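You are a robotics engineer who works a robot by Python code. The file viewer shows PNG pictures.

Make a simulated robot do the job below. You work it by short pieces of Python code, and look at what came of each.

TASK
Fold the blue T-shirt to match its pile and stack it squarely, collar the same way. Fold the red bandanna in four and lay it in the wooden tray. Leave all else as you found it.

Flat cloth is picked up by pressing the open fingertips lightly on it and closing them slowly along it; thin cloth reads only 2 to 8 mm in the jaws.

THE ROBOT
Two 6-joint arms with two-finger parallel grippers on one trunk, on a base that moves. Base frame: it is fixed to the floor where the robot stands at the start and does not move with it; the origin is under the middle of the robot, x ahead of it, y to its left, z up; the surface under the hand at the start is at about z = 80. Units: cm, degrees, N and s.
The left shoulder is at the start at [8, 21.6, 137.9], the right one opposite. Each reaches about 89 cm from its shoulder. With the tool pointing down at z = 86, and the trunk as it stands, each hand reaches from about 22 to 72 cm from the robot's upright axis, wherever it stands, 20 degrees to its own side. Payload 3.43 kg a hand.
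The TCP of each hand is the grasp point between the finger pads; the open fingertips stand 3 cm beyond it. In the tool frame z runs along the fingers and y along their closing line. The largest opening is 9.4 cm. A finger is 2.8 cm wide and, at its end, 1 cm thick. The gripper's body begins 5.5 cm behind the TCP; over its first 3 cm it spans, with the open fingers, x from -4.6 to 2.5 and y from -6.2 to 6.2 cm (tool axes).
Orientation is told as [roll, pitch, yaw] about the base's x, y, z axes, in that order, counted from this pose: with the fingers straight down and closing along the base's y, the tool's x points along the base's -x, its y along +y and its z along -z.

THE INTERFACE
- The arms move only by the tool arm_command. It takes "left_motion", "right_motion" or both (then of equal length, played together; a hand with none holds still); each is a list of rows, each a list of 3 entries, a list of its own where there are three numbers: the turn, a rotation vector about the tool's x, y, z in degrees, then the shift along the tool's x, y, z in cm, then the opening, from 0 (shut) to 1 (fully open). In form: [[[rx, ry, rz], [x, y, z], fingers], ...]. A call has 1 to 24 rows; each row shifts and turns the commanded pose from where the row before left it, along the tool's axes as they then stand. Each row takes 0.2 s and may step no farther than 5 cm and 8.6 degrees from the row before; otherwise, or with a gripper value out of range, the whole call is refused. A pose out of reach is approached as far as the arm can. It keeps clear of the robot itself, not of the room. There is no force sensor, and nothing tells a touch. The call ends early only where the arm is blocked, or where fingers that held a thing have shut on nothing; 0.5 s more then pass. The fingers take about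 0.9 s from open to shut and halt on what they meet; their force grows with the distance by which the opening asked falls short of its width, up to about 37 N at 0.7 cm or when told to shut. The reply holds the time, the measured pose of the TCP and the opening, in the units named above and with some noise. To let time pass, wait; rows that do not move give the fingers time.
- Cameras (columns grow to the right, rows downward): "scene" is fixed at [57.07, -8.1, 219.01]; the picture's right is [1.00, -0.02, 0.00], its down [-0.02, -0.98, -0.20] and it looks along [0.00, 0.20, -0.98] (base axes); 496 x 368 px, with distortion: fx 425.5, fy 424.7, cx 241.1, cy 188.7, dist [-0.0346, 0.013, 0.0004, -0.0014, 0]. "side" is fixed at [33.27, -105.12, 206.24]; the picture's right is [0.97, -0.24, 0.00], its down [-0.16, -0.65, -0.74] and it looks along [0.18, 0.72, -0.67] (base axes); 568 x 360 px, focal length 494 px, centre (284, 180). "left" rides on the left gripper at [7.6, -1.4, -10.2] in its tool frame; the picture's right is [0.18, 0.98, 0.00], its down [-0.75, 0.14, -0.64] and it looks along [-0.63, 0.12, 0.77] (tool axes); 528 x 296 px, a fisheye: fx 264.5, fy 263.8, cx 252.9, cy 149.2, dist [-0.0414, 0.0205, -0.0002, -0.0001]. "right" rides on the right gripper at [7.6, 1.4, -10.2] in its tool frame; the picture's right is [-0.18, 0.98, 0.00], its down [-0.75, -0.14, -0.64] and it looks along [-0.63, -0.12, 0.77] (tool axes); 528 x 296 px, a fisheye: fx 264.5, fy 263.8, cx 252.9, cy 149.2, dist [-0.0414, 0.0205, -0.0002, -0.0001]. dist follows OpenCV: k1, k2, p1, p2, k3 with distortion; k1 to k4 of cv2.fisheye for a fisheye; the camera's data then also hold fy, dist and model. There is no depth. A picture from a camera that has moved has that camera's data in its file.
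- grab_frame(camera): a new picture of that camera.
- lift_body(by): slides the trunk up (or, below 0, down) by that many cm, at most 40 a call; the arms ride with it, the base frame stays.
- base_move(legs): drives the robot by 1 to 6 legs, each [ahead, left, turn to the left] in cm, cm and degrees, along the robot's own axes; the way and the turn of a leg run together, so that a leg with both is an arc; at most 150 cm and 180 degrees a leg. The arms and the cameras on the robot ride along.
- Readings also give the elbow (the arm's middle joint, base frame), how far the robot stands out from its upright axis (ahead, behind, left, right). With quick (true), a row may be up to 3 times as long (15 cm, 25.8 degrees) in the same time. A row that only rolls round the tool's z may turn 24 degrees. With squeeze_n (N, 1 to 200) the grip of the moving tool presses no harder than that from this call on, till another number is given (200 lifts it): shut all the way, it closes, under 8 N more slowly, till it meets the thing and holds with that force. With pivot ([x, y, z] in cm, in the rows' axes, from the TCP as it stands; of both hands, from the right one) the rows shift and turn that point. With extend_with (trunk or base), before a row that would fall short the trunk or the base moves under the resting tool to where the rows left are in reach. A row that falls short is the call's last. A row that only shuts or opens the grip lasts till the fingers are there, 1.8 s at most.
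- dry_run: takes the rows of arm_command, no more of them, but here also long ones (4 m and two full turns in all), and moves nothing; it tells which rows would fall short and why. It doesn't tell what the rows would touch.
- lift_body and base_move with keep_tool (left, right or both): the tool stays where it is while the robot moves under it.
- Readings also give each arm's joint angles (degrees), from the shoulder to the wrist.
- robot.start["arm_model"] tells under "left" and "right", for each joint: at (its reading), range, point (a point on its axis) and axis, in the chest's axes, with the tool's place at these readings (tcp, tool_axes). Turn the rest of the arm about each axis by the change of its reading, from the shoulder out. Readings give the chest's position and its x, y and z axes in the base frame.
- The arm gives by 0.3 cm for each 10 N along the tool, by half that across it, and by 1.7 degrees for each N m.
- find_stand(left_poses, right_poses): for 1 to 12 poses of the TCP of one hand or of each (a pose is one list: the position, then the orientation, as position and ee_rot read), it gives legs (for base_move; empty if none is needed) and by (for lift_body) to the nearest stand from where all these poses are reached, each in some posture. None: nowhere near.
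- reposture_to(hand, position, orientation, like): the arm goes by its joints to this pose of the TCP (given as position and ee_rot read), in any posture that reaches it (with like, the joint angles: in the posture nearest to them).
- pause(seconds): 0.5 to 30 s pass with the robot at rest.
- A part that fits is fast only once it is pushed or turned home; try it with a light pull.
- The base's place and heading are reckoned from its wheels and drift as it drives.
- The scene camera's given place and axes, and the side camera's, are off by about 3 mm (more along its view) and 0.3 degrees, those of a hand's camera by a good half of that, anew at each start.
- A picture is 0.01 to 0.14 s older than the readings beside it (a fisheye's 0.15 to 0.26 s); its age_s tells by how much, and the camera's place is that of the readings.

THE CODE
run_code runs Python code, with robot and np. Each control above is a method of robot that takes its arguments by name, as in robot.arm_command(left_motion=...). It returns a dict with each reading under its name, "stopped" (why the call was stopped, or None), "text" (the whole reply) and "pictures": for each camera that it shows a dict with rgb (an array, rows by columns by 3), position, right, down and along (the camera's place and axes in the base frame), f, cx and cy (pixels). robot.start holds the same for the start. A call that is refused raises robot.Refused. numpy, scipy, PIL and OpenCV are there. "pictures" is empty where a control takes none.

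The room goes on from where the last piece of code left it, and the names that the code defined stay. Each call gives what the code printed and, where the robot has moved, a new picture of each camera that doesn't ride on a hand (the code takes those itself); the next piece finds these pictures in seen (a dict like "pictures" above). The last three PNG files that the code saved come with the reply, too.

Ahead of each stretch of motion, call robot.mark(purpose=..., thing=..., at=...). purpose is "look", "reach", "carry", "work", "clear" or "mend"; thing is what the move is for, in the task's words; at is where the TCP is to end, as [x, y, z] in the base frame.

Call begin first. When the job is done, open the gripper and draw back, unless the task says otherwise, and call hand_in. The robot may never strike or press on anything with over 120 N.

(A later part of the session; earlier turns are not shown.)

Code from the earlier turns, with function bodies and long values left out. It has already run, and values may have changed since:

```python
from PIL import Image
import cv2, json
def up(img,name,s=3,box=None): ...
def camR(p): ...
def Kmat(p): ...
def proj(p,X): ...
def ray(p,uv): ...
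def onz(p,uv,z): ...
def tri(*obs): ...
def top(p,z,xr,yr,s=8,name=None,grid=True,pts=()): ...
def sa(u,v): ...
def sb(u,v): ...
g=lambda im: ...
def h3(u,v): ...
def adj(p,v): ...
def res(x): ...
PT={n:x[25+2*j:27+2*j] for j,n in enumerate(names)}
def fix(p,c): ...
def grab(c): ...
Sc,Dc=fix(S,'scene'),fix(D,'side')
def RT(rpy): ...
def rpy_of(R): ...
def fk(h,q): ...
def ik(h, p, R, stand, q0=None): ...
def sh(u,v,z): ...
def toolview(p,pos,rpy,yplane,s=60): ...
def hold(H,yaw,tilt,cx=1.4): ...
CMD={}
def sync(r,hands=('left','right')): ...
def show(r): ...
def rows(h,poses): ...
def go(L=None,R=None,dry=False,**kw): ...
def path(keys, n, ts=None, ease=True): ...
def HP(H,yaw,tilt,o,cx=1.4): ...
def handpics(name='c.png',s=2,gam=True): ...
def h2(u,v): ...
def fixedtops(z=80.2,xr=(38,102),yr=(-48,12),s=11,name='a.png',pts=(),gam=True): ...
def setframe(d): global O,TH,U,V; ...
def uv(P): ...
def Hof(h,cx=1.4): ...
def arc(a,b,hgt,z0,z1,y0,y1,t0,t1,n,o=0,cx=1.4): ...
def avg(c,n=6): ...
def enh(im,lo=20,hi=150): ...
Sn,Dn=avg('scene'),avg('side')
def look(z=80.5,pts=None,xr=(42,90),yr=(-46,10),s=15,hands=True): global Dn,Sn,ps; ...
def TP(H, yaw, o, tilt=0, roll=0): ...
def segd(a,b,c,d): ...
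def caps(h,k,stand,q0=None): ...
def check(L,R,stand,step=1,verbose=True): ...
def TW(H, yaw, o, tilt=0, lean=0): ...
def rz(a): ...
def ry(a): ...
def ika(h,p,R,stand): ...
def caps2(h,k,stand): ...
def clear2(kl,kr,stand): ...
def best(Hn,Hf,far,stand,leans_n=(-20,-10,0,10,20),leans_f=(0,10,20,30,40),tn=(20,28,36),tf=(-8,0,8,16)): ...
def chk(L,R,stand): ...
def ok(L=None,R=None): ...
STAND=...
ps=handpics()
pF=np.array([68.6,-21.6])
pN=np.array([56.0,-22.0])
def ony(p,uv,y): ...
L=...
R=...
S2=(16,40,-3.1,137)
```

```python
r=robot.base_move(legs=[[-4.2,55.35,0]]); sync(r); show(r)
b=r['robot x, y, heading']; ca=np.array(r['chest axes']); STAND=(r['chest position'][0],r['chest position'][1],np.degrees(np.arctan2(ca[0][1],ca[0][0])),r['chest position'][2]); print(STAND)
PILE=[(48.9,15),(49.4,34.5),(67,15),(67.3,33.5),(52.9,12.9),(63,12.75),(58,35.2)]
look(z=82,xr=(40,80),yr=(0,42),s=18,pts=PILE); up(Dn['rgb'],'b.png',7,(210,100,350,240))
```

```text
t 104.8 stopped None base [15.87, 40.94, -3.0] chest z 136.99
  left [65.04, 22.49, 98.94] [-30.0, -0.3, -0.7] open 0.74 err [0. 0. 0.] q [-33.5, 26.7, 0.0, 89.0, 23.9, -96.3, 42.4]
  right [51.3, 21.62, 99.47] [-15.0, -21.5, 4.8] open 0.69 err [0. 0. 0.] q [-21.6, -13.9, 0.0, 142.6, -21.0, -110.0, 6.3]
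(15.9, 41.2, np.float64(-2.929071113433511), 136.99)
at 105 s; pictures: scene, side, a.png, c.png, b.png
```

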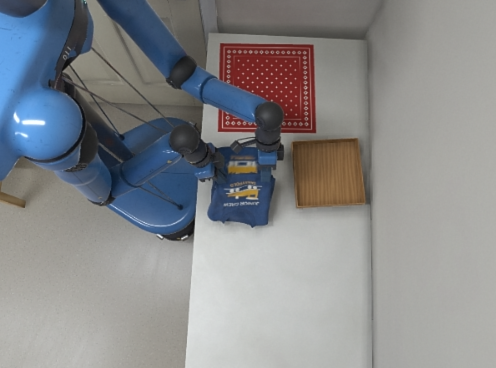

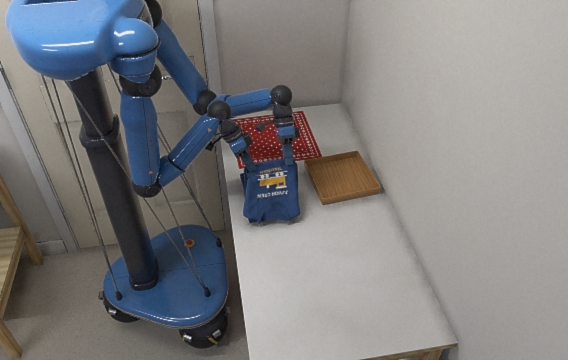

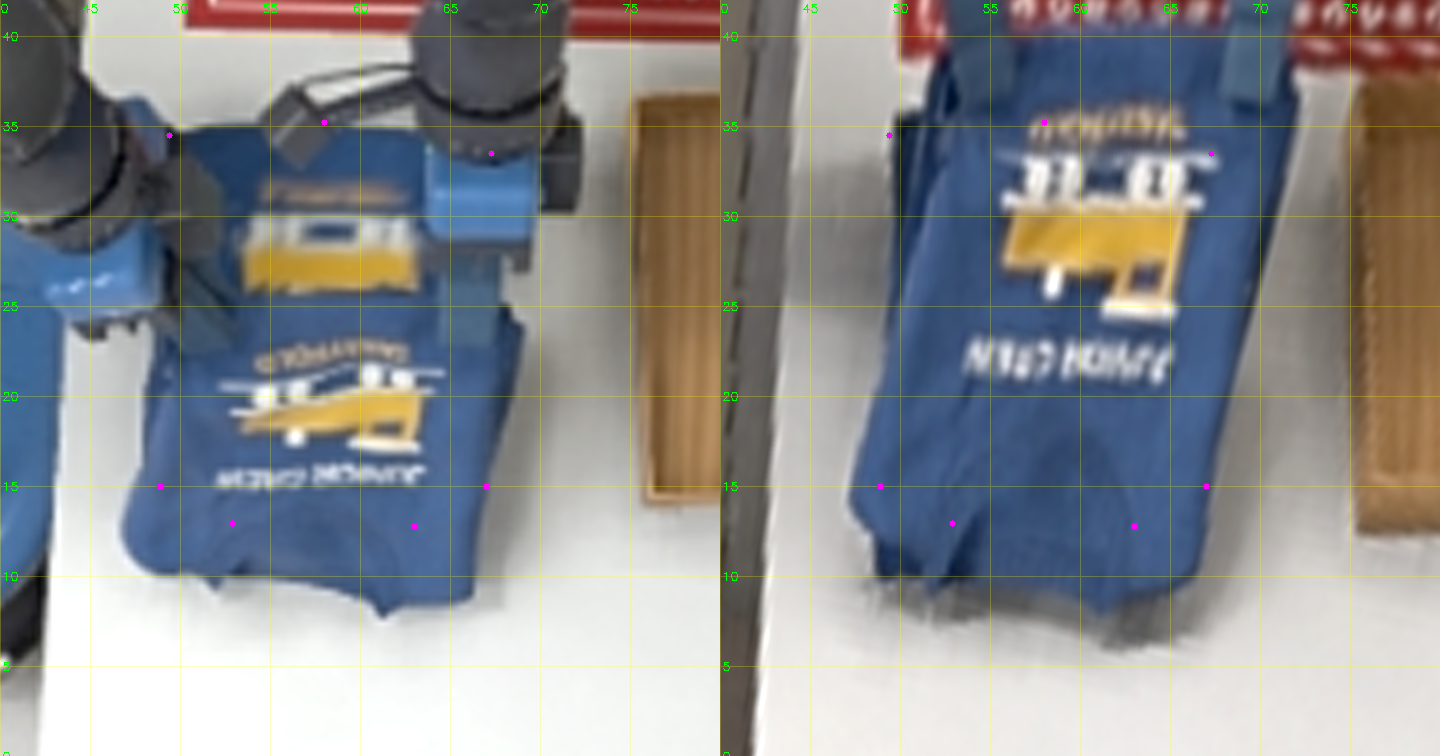

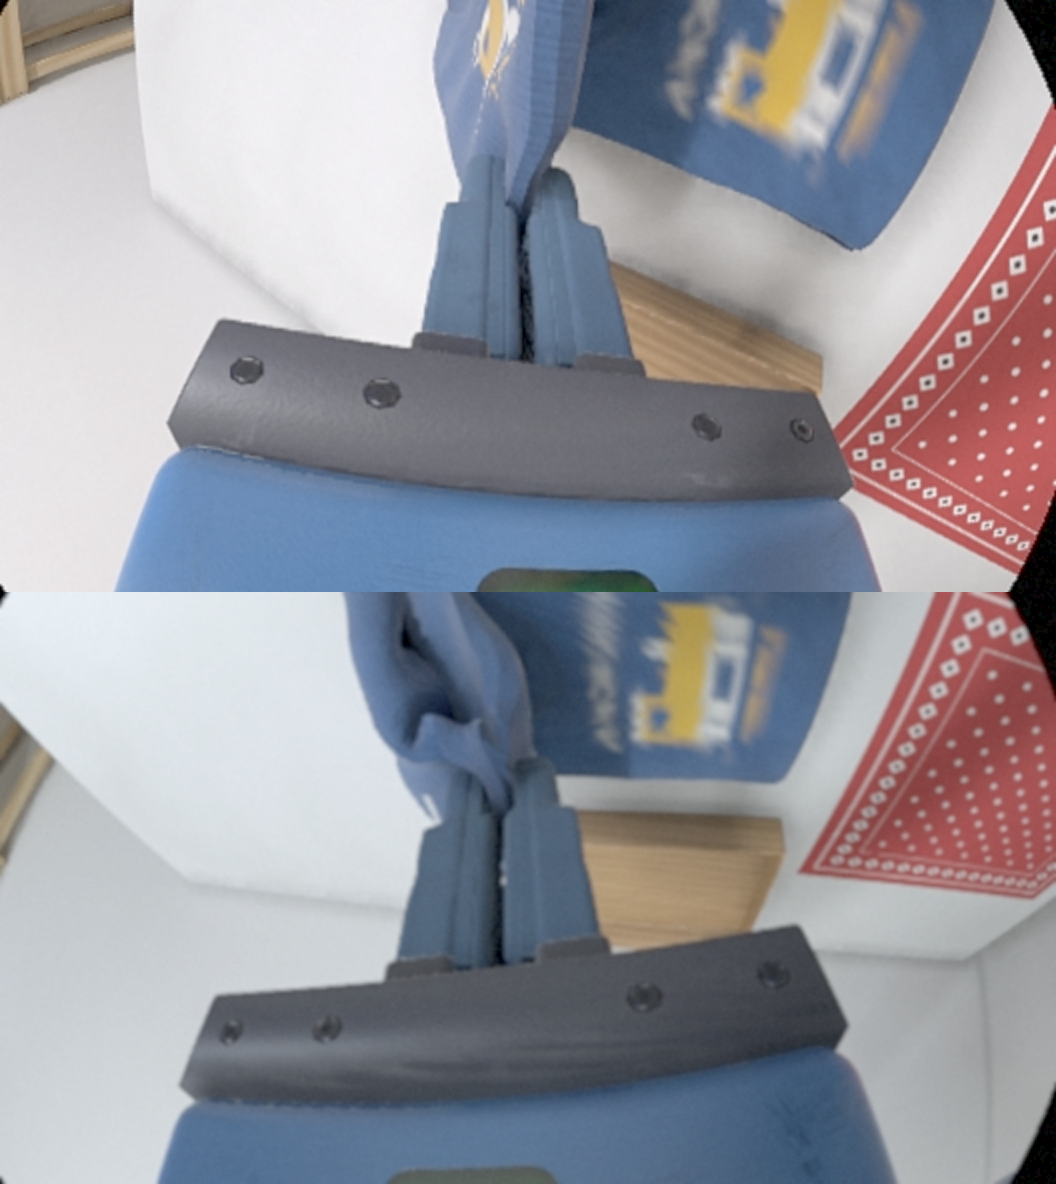

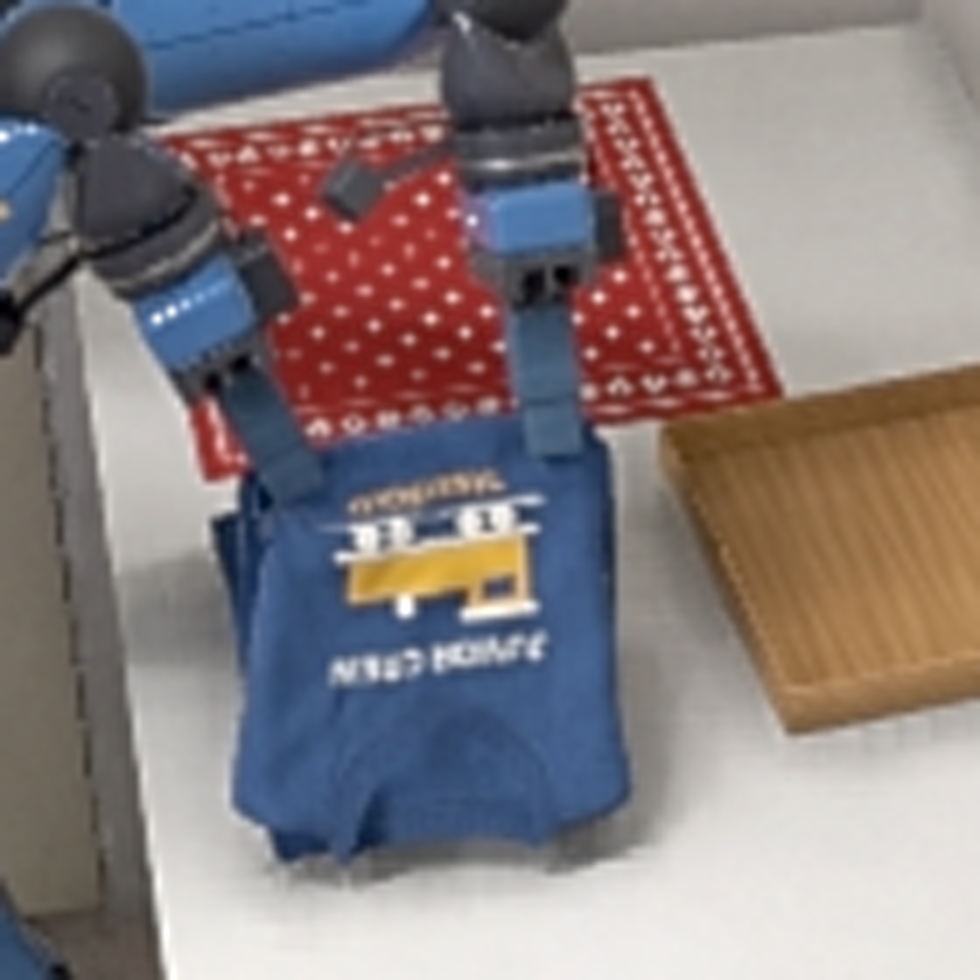

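```python
print(onz(ps['left'],h2(839,461),80.05).round(2),onz(ps['right'],h2(802,872),80.05).round(2),onz(ps['right'],h2(1034,897),80.05).round(2),PT['bNR'].round(2),PT['bFR'].round(2))
a=top(ps['left'],80.05,(60,95),(20,80),12,pts=[PT['bNR'],PT['bFR']]); b=top(ps['right'],80.05,(60,95),(20,80),12,pts=[PT['bNR'],PT['bFR']]); Image.fromarray(g(np.hstack([a,b]))).save('b.png')
print(Hof('left',0),Hof('right',0))
L=path([CMD['left'],TW([66.6,23,95.8],-1,0,0,-31),TW([66.0,27.5,90.8],-1,0,0,-34),TW([65.3,31.3,85.4],-1,0,0,-38)],16,ts=[0,.22,.6,1])
R=path([CMD['right'],TW([54.0,23,96.2],-1,0,22,-14),TW([53.4,27.5,91.2],-1,0,20,-16),TW([52.7,31.3,85.8],-1,0,18,-18)],16,ts=[0,.22,.6,1])
chk(L,R,STAND); ok(L,R)
```

```text
[81.82 43.07 80.05] [83.68 41.29 80.05] [84.32 74.4  80.05] [83.94 40.52] [84.92 73.92]
[65.03527692 20.98994575 96.3419594 ] [52.42328654 20.93513514 96.77385693]
clear [2.5, 2.5, 2.5, 2.5, 2.4, 2.4, 2.3, 2.2, 2.1, 2.0, 1.9, 1.9, 1.8, 1.7, 1.7, 1.7] pen 0 low 8.2 ('cam', 'body')
every row is in reach step 0.33
at 105 s; pictures: scene, side, b.png
```

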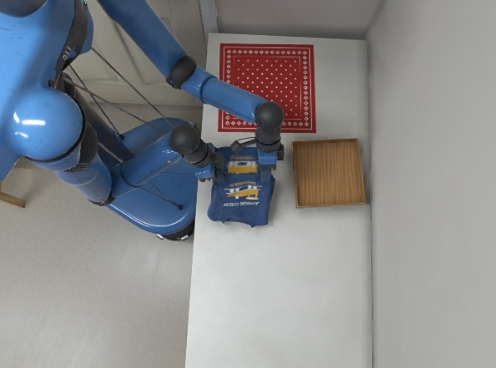

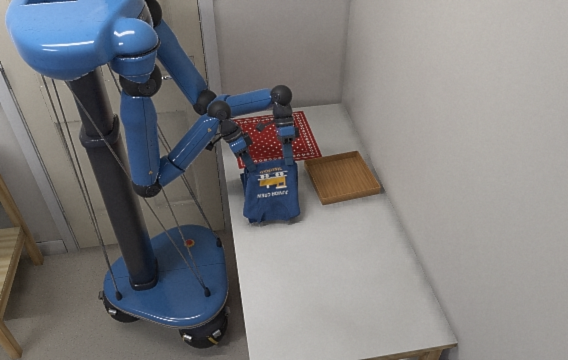

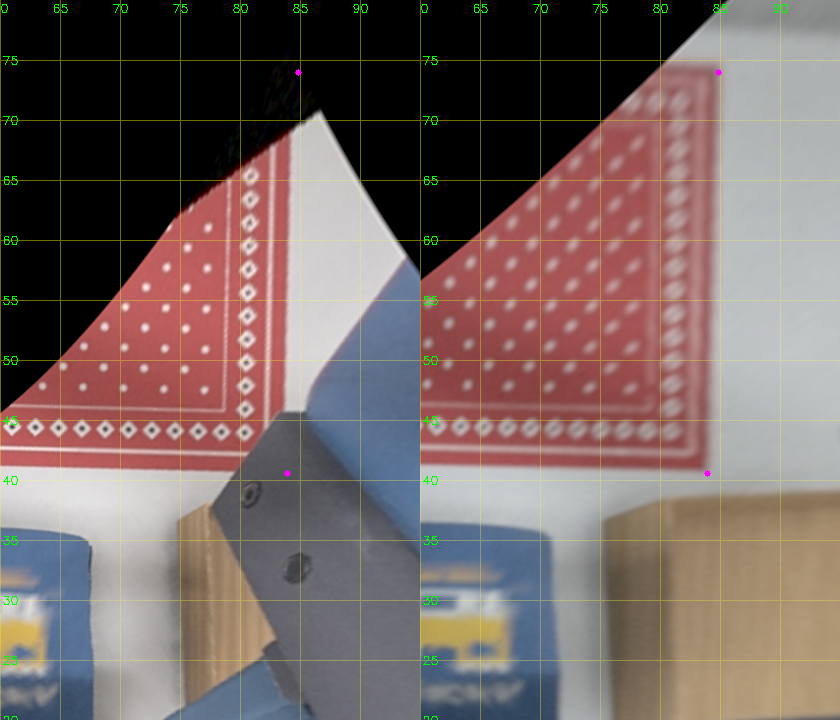

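```python
L=path([CMD['left'],TW([66.4,23.2,95.8],-1,0,0,-31),TW([65.8,27.7,90.8],-1,0,0,-34),TW([65.0,31.5,85.4],-1,0,0,-38)],16,ts=[0,.22,.6,1])
R=path([CMD['right'],TW([53.8,23.2,96.2],-1,0,22,-14),TW([53.2,27.7,91.2],-1,0,20,-16),TW([52.4,31.5,85.8],-1,0,18,-18)],16,ts=[0,.22,.6,1])
if ok(L,R):
    r=go(L,R); look(z=83,xr=(40,80),yr=(0,42),s=18,pts=PILE); up(Dn['rgb'],'b.png',7,(210,100,350,240))
```

```text
every row is in reach step 0.33
t 108.4 stopped None base [15.87, 40.93, -3.0] chest z 136.99
  left [65.01, 33.3, 87.8] [-37.8, -0.5, -0.8] open 0.74 err [ 0.01 -0.05  0.04] q [-19.2, 12.3, 0.0, 87.2, 34.8, -84.5, 22.5]
  right [51.5, 32.34, 88.52] [-18.6, -17.4, 4.8] open 0.69 err [ 0.03 -0.06  0.01] q [-43.6, -8.6, 0.0, 117.0, -25.9, -104.1, 31.3]
at 108 s; pictures: scene, side, a.png, c.png, b.png
```

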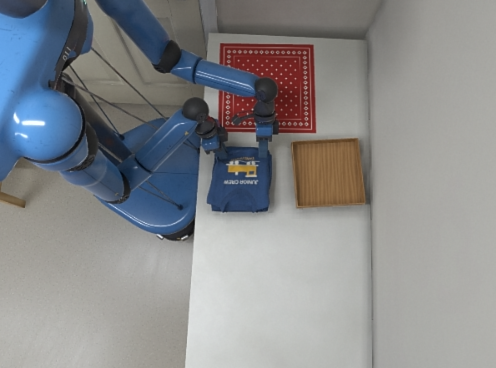

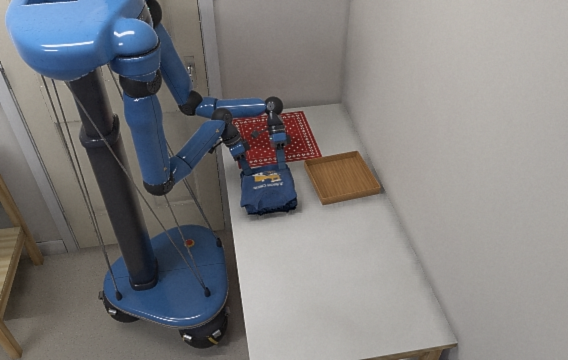

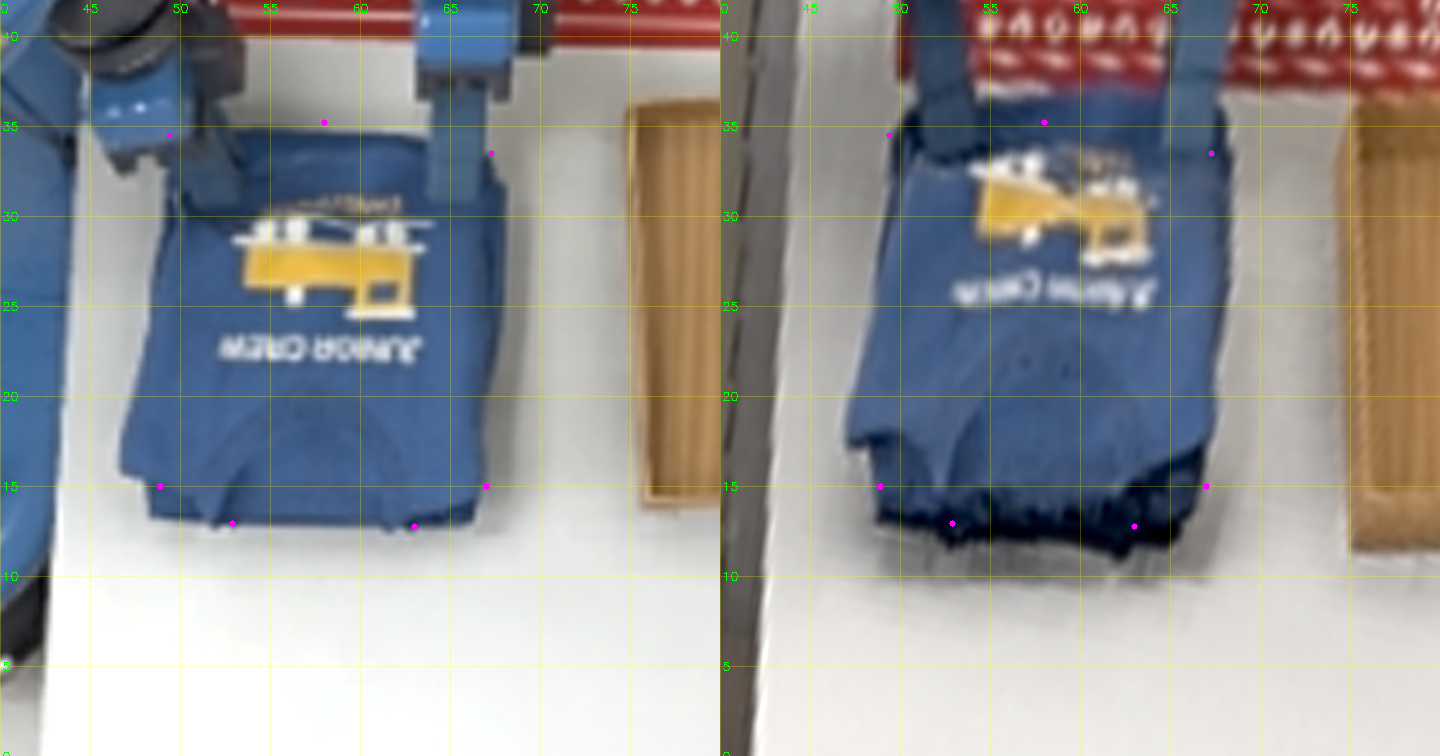

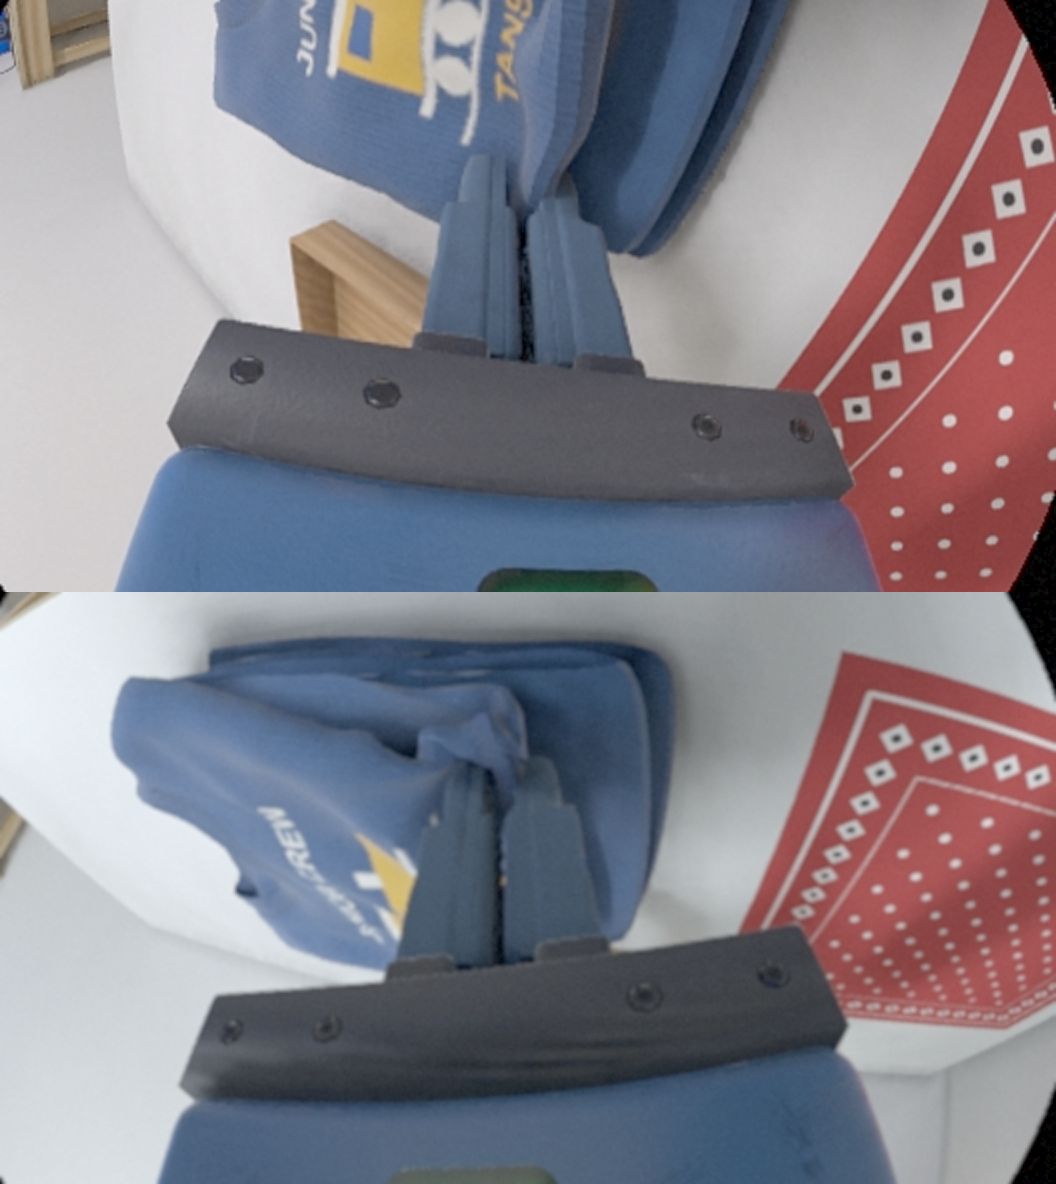

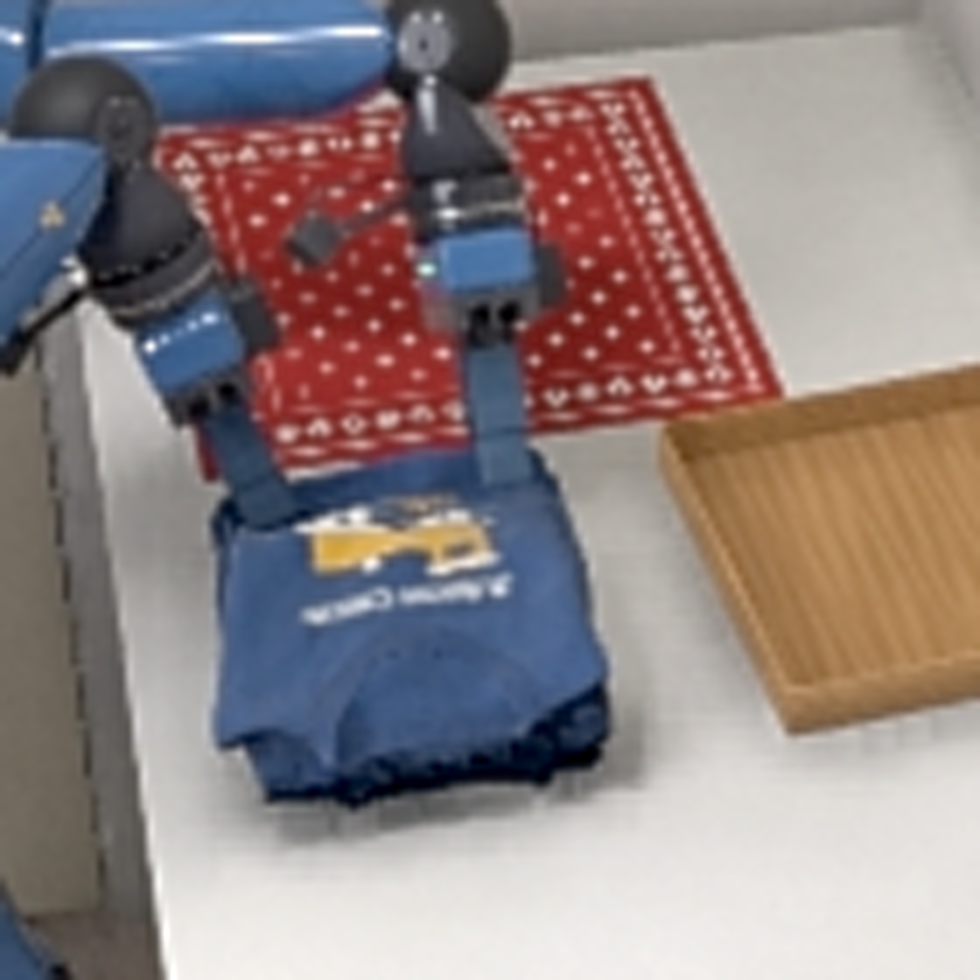

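```python
L=path([CMD['left'],TW([64.6,33.0,84.6],-1,0,0,-44)],5); R=path([CMD['right'],TW([52.3,32.4,84.8],-1,0,16,-20)],5)
L+=path([L[-1],TW([64.6,33.2,85.0],-1,3.2,0,-44),TW([64.8,36,88],-1,3.6,0,-42),TW([66,42,91],5,4,0,-34)],12,ts=[0,.35,.68,1],ease=False)
R+=path([R[-1],TW([52.3,32.7,85.1],-1,3.2,16,-20),TW([52.0,33.9,88.3],-1,3.6,16,-18),TW([53,35,91.5],-5,4,16,-10)],12,ts=[0,.35,.68,1],ease=False)
chk(L,R,STAND)
if ok(L,R):
    robot.mark(purpose='clear',thing='folded blue T-shirt: let go on the pile',at=L[-1][0].round(1).tolist())
    r=go(L,R); look(z=84,xr=(40,80),yr=(0,42),s=18,pts=PILE); up(Dn['rgb'],'b.png',7,(210,100,350,240))
```

```text
clear [1.6, 1.4, 1.3, 1.2, 1.1, 1.1, 1.1, 1.1, 1.1, 1.2, 1.4, 1.7, 2.0, 2.3, 2.8, 3.5, 4.5] pen 2.0 low 6.4 ('cam', 'body')
every row is in reach step 0.41
t 117.3 stopped None base [15.87, 40.93, -3.0] chest z 136.99
  left [65.96, 43.65, 93.53] [-33.9, 2.6, 4.1] open 4.02 err [-0.04 -0.03  0.04] q [-6.9, 11.3, 0.0, 100.6, 34.4, -102.6, 25.2]
  right [52.24, 35.53, 94.36] [-10.3, -16.6, -2.0] open 3.98 err [ 0.06 -0.04  0.03] q [-43.3, -2.5, 0.0, 123.3, -20.7, -114.1, 34.3]
at 117 s; pictures: scene, side, a.png, c.png, b.png
```

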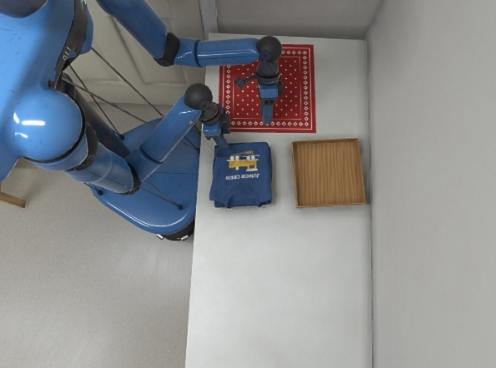

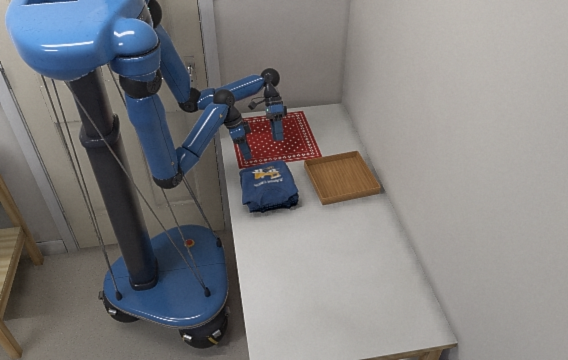

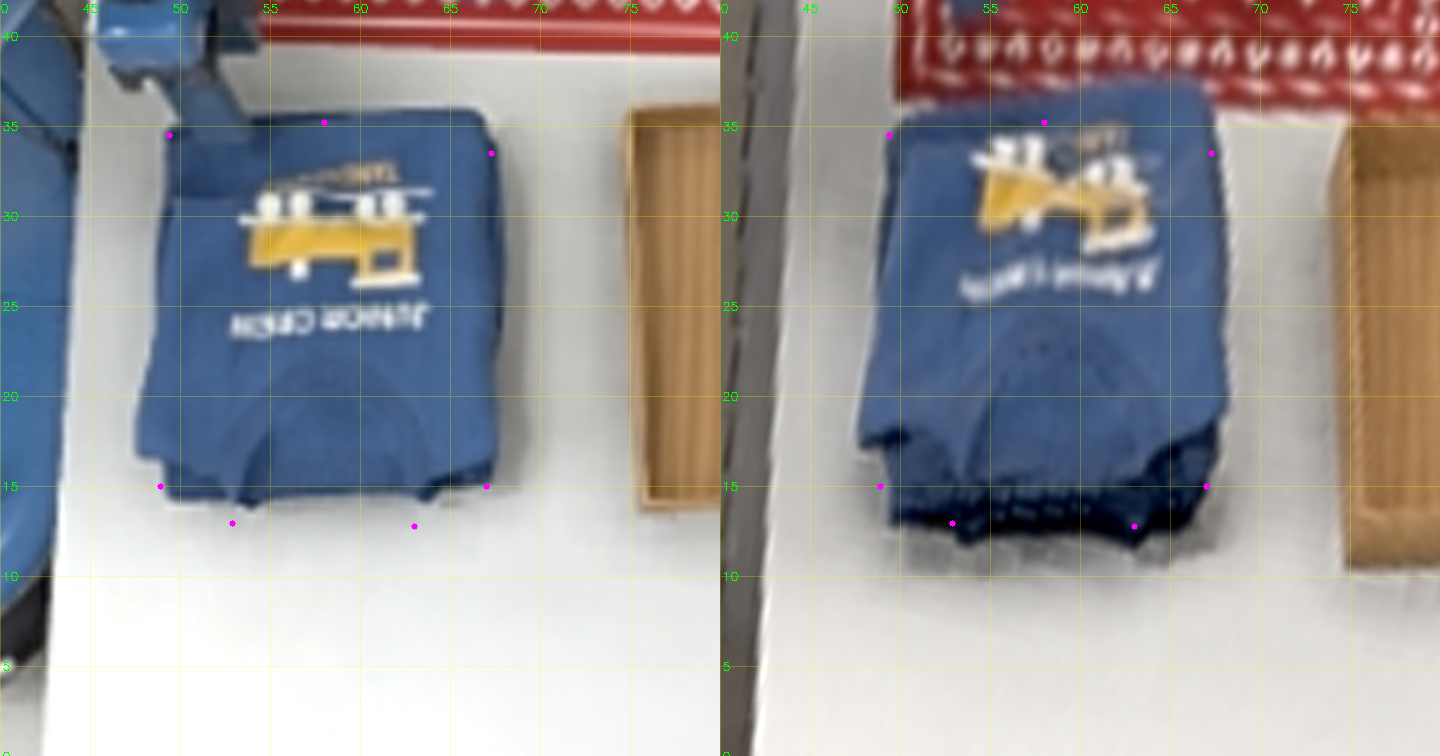

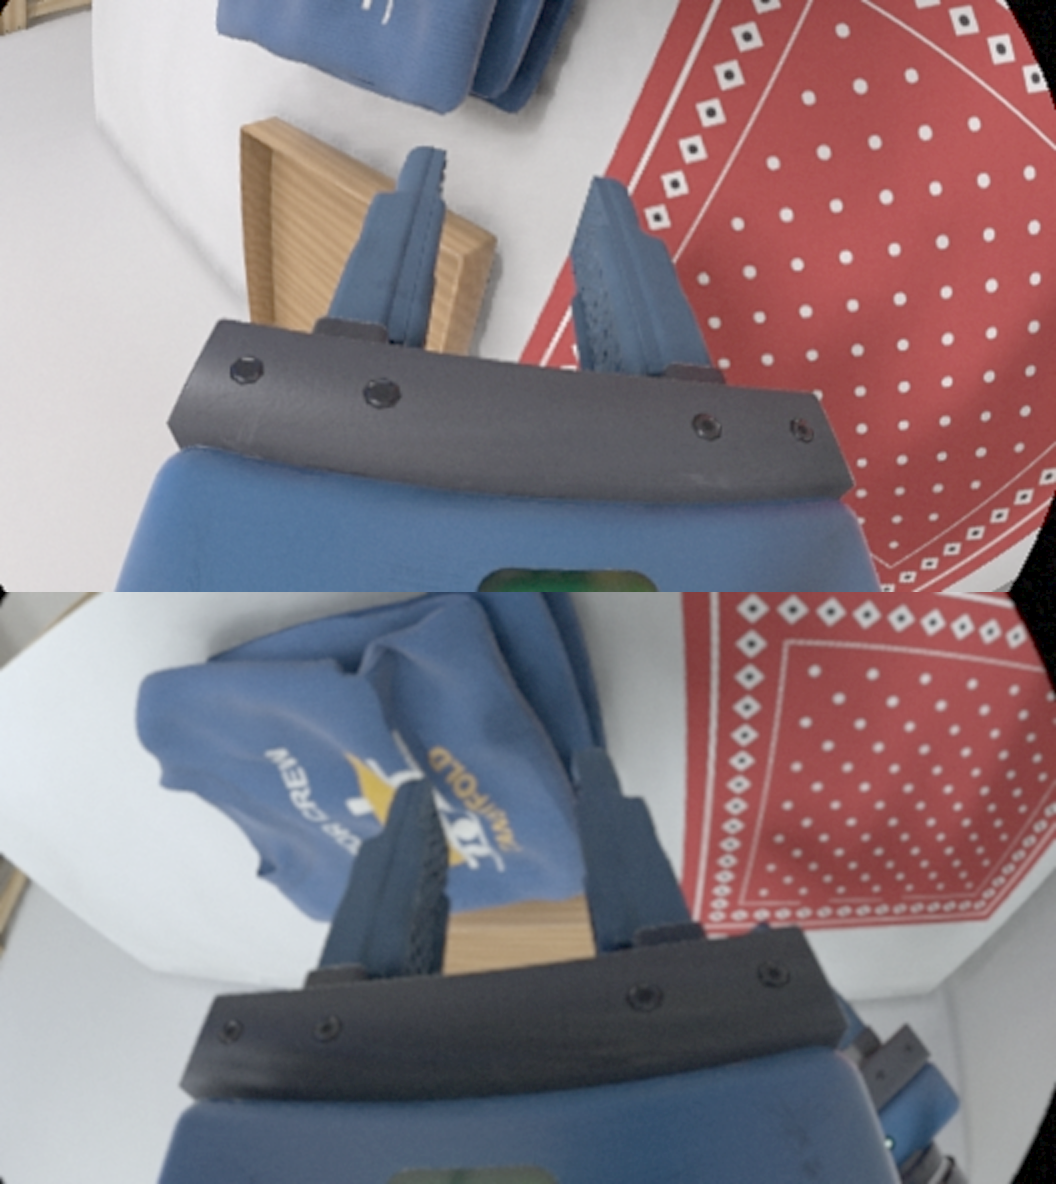

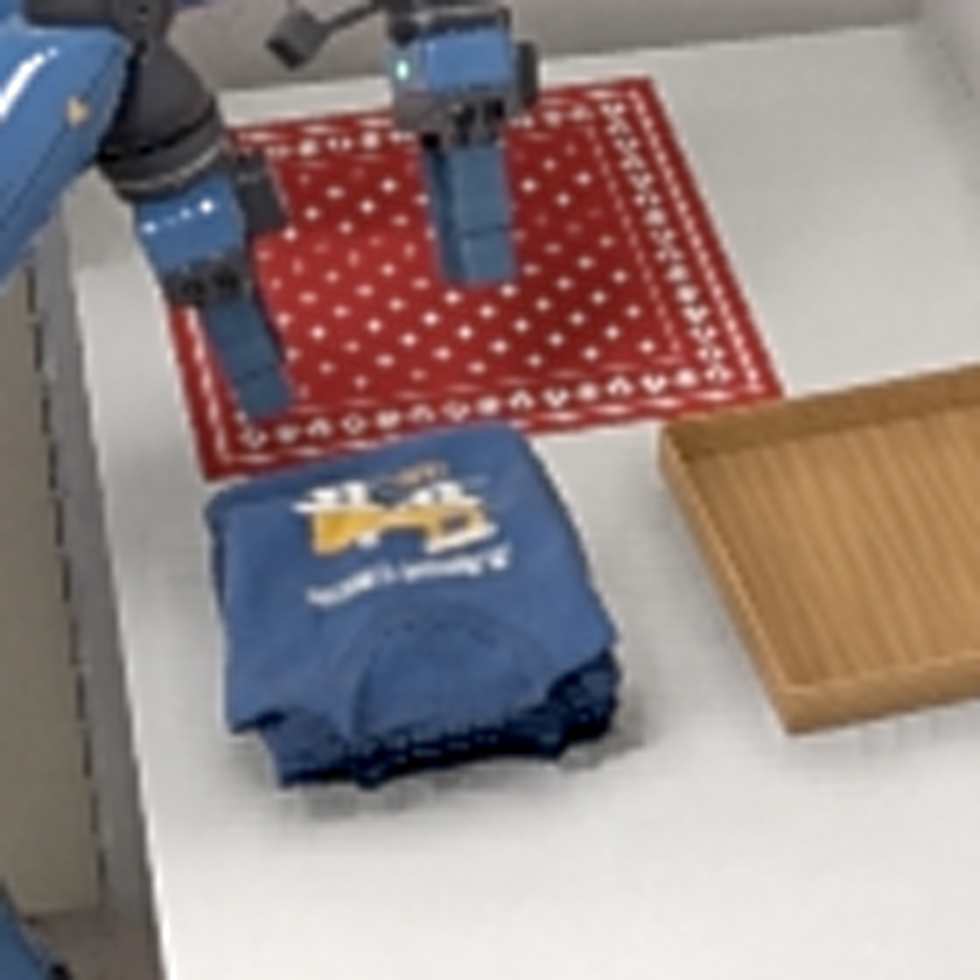

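```python
Sa,Da,Ra,La=avg('scene',8),avg('side',8),avg('right',4),avg('left',4)
a=cv2.resize(enh(Sa['rgb'][130:220,200:290],10,190),None,fx=9,fy=9,interpolation=cv2.INTER_CUBIC); b=cv2.resize(enh(Da['rgb'][145:235,225:315],10,190),None,fx=9,fy=9,interpolation=cv2.INTER_CUBIC)
Image.fromarray(np.hstack([a,b])).save('a.png')
up(enh(Ra['rgb'],10,170),'b.png',5,(50,0,330,190))
# plane sweep between scene, side and right-hand pictures
xs=(44,72); ys=(10,40); sc=6
from scipy.ndimage import uniform_filter
def gray(p,z): return top(p,z,xs,ys,sc,grid=False).astype(float).mean(2)
def ncc(a,b,w=21):
    ma,mb=uniform_filter(a,w),uniform_filter(b,w); return (uniform_filter(a*b,w)-ma*mb)/np.sqrt((uniform_filter(a*a,w)-ma**2+4)*(uniform_filter(b*b,w)-mb**2+4))
Zs=np.arange(81,90,.2); C=np.array([ncc(gray(Sa,z),gray(Da,z)) for z in Zs]); Zb=Zs[C.argmax(0)]; Cb=C.max(0)
print('     ',*[f'{x:5d}' for x in range(48,70,2)])
for y in range(36,12,-2): print(f'{y:5d}',*[f'{Zb[int((ys[1]-y)*sc),int((x-xs[0])*sc)]:5.1f}' if Cb[int((ys[1]-y)*sc),int((x-xs[0])*sc)]>.7 else '    -' for x in range(48,70,2)])
C=np.array([ncc(gray(Sc,z),gray(Dc,z)) for z in Zs]); Zb=Zs[C.argmax(0)]; Cb=C.max(0); print('pile at the start')
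for y in range(32,20,-2): print(f'{y:5d}',*[f'{Zb[int((ys[1]-y)*sc),int((x-xs[0])*sc)]:5.1f}' if Cb[int((ys[1]-y)*sc),int((x-xs[0])*sc)]>.7 else '    -' for x in range(48,70,2)])
```

```text
48    50    52    54    56    58    60    62    64    66    68
   36     -  81.6     -     -     -     -     -     -     -     -     -
   34  83.8  83.6     -     -     -     -  83.8     -  87.0     -  83.8
   32  84.4  84.4     -  87.0  87.2  87.0  86.2  86.2  86.2  84.2  84.2
   30  83.6  83.4  87.8  87.8  87.6  87.4  86.2  86.2  86.0  84.6  84.4
   28  84.2  84.0  88.0  87.8  87.2  87.0  86.8  86.8  86.2     -  84.4
   26  84.2  84.0     -  86.6  87.0  87.2  86.6  86.8  86.8  85.0  84.2
   24  84.2  84.2  86.6  86.6  87.0  87.0  86.6  86.6  86.6  84.4  84.4
   22  84.4  85.2  86.6  86.6  87.0  87.0  86.8  86.6  86.6     -  84.2
   20  86.0     -     -     -     -     -     -  86.6     -     -  81.0
   18  88.2     -     -  86.2     -     -     -     -     -     -  82.0
   16  84.6  84.4  86.6  86.6  81.2  81.0  81.0  81.0  81.0  81.0  81.0
   14  82.0  82.2  82.2  81.6  81.4  81.4  81.4  81.0  81.0  81.0  81.0
pile at the start
   32     -  82.0     -  83.4  83.4  83.2  83.4  83.4     -  81.2  81.2
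   30     -  83.6  83.6  83.4  83.2  83.2  83.2  83.6  83.6  81.0  81.2
   28     -  81.6  83.4  83.4  83.2  83.2  83.2  83.6  83.8  81.0  81.2
   26     -     -  83.6  83.4  83.2  83.2  83.4  83.6  83.8  81.6  81.2
   24     -  82.4  83.4  83.4  83.4  83.4  83.4  83.4  83.6  81.6  81.2
   22  81.0  83.2  83.4  83.4  83.4  83.4  83.4  83.4  83.6  81.4  81.6
at 117 s; pictures: a.png, b.png
```

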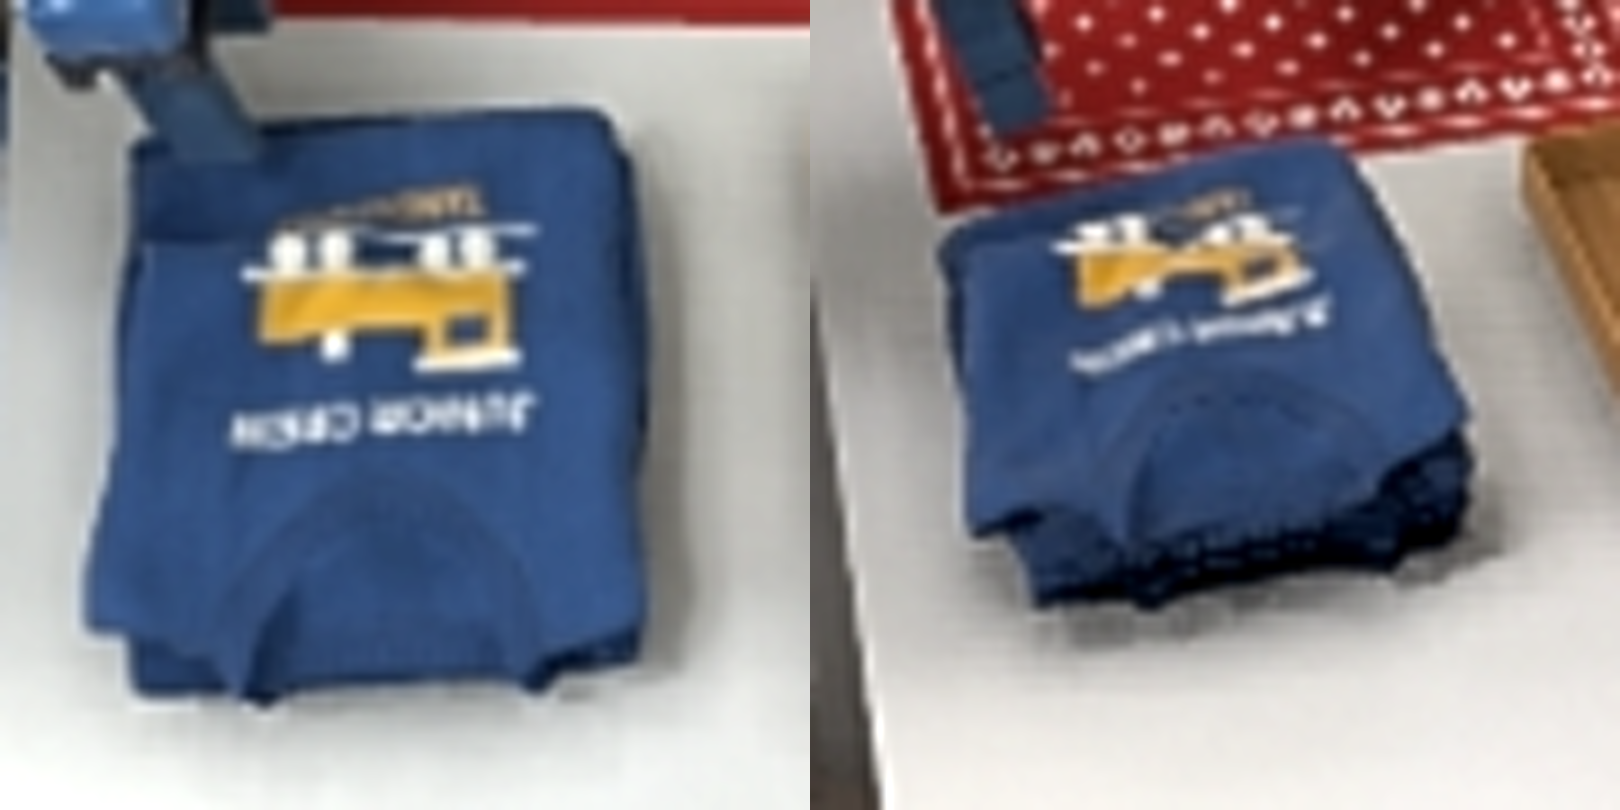

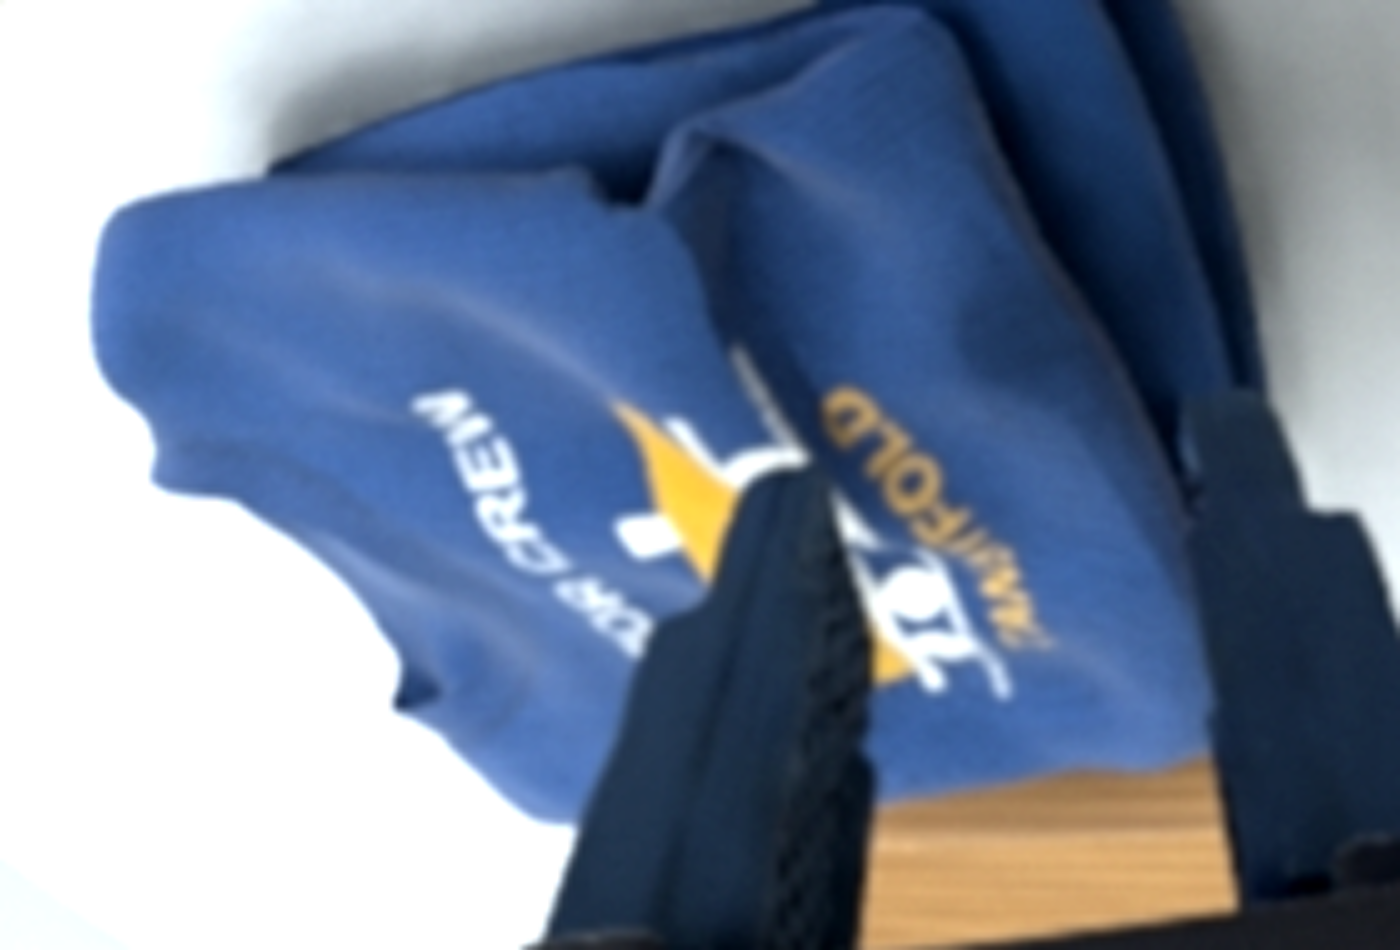

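```python
R=path([CMD['right'],TW([53.6,30.5,90],-2,3,10,-3),TW([53.6,29.2,88.3],-2,3,8,0),TW([53.6,29.2,85.0],-2,3,8,0)],10,ts=[0,.4,.6,1])
R+=path([R[-1],TW([53.6,30.3,85.0],-2,5.2,8,0)],5,ease=False)
R+=path([R[-1],TW([53.6,30.4,88.5],-2,5.2,9,0),TW([55,32,91.5],2,4.5,14,0)],7,ts=[0,.55,1])
chk([CMD['left']]*len(R),R,STAND)
def heights():
    global Sa,Da
    Sa,Da=avg('scene',8),avg('side',8)
    a=cv2.resize(enh(Sa['rgb'][130:220,200:290],10,190),None,fx=9,fy=9,interpolation=cv2.INTER_CUBIC); b=cv2.resize(enh(Da['rgb'][145:235,225:315],10,190),None,fx=9,fy=9,interpolation=cv2.INTER_CUBIC)
    Image.fromarray(np.hstack([a,b])).save('a.png')
    C=np.array([ncc(gray(Sa,z),gray(Da,z)) for z in Zs]); Zb=Zs[C.argmax(0)]; Cb=C.max(0)
    for y in range(34,20,-2): print(f'{y:5d}',*[f'{Zb[int((ys[1]-y)*sc),int((x-xs[0])*sc)]:5.1f}' if Cb[int((ys[1]-y)*sc),int((x-xs[0])*sc)]>.7 else '    -' for x in range(52,66,2)])
if ok(None,R):
    robot.mark(purpose='work',thing='folded blue T-shirt: smooth it flat on the pile',at=[53.2,30.3,88])
    r=go(None,R); heights(); ps=handpics()
```

```text
clear [5.0, 5.9, 7.0, 8.3, 9.7, 10.5, 10.8, 11.0, 11.3, 11.5, 11.3, 11.1, 10.9, 10.7, 10.6, 10.3, 10.0, 9.6, 9.3, 8.7, 8.0, 7.5] pen 1.7 low 12.3 ('cam', 'body')
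every row is in reach step 0.35
t 122.0 stopped None base [15.87, 40.93, -3.0] chest z 136.99
  left [65.99, 43.65, 93.5] [-34.0, 2.6, 4.1] open 4.02 err [-0.01 -0.03  0.01] q [-6.9, 11.3, 0.0, 100.5, 34.4, -102.5, 25.2]
  right [54.29, 31.97, 94.42] [-0.1, -13.9, 2.0] open 4.51 err [ 0.02 -0.    0.01] q [-28.4, -4.9, 0.0, 127.1, -5.9, -109.3, 20.9]
   34     -     -     -  85.6  83.8  87.0  87.0
   32     -     -     -  86.0  86.0  86.2  86.2
   30  89.6  86.6  86.4  86.2  86.2  86.2  86.2
   28  86.6  86.6  86.6  86.8  86.8  86.8  86.2
   26     -  86.2  86.8  87.0  86.6  86.8  86.8
   24  86.0  86.4  86.8  87.0  86.6  86.6  86.6
   22  86.0  86.4  86.8  87.0  86.6  86.4  86.6
at 122 s; pictures: scene, side, a.png, c.png
```

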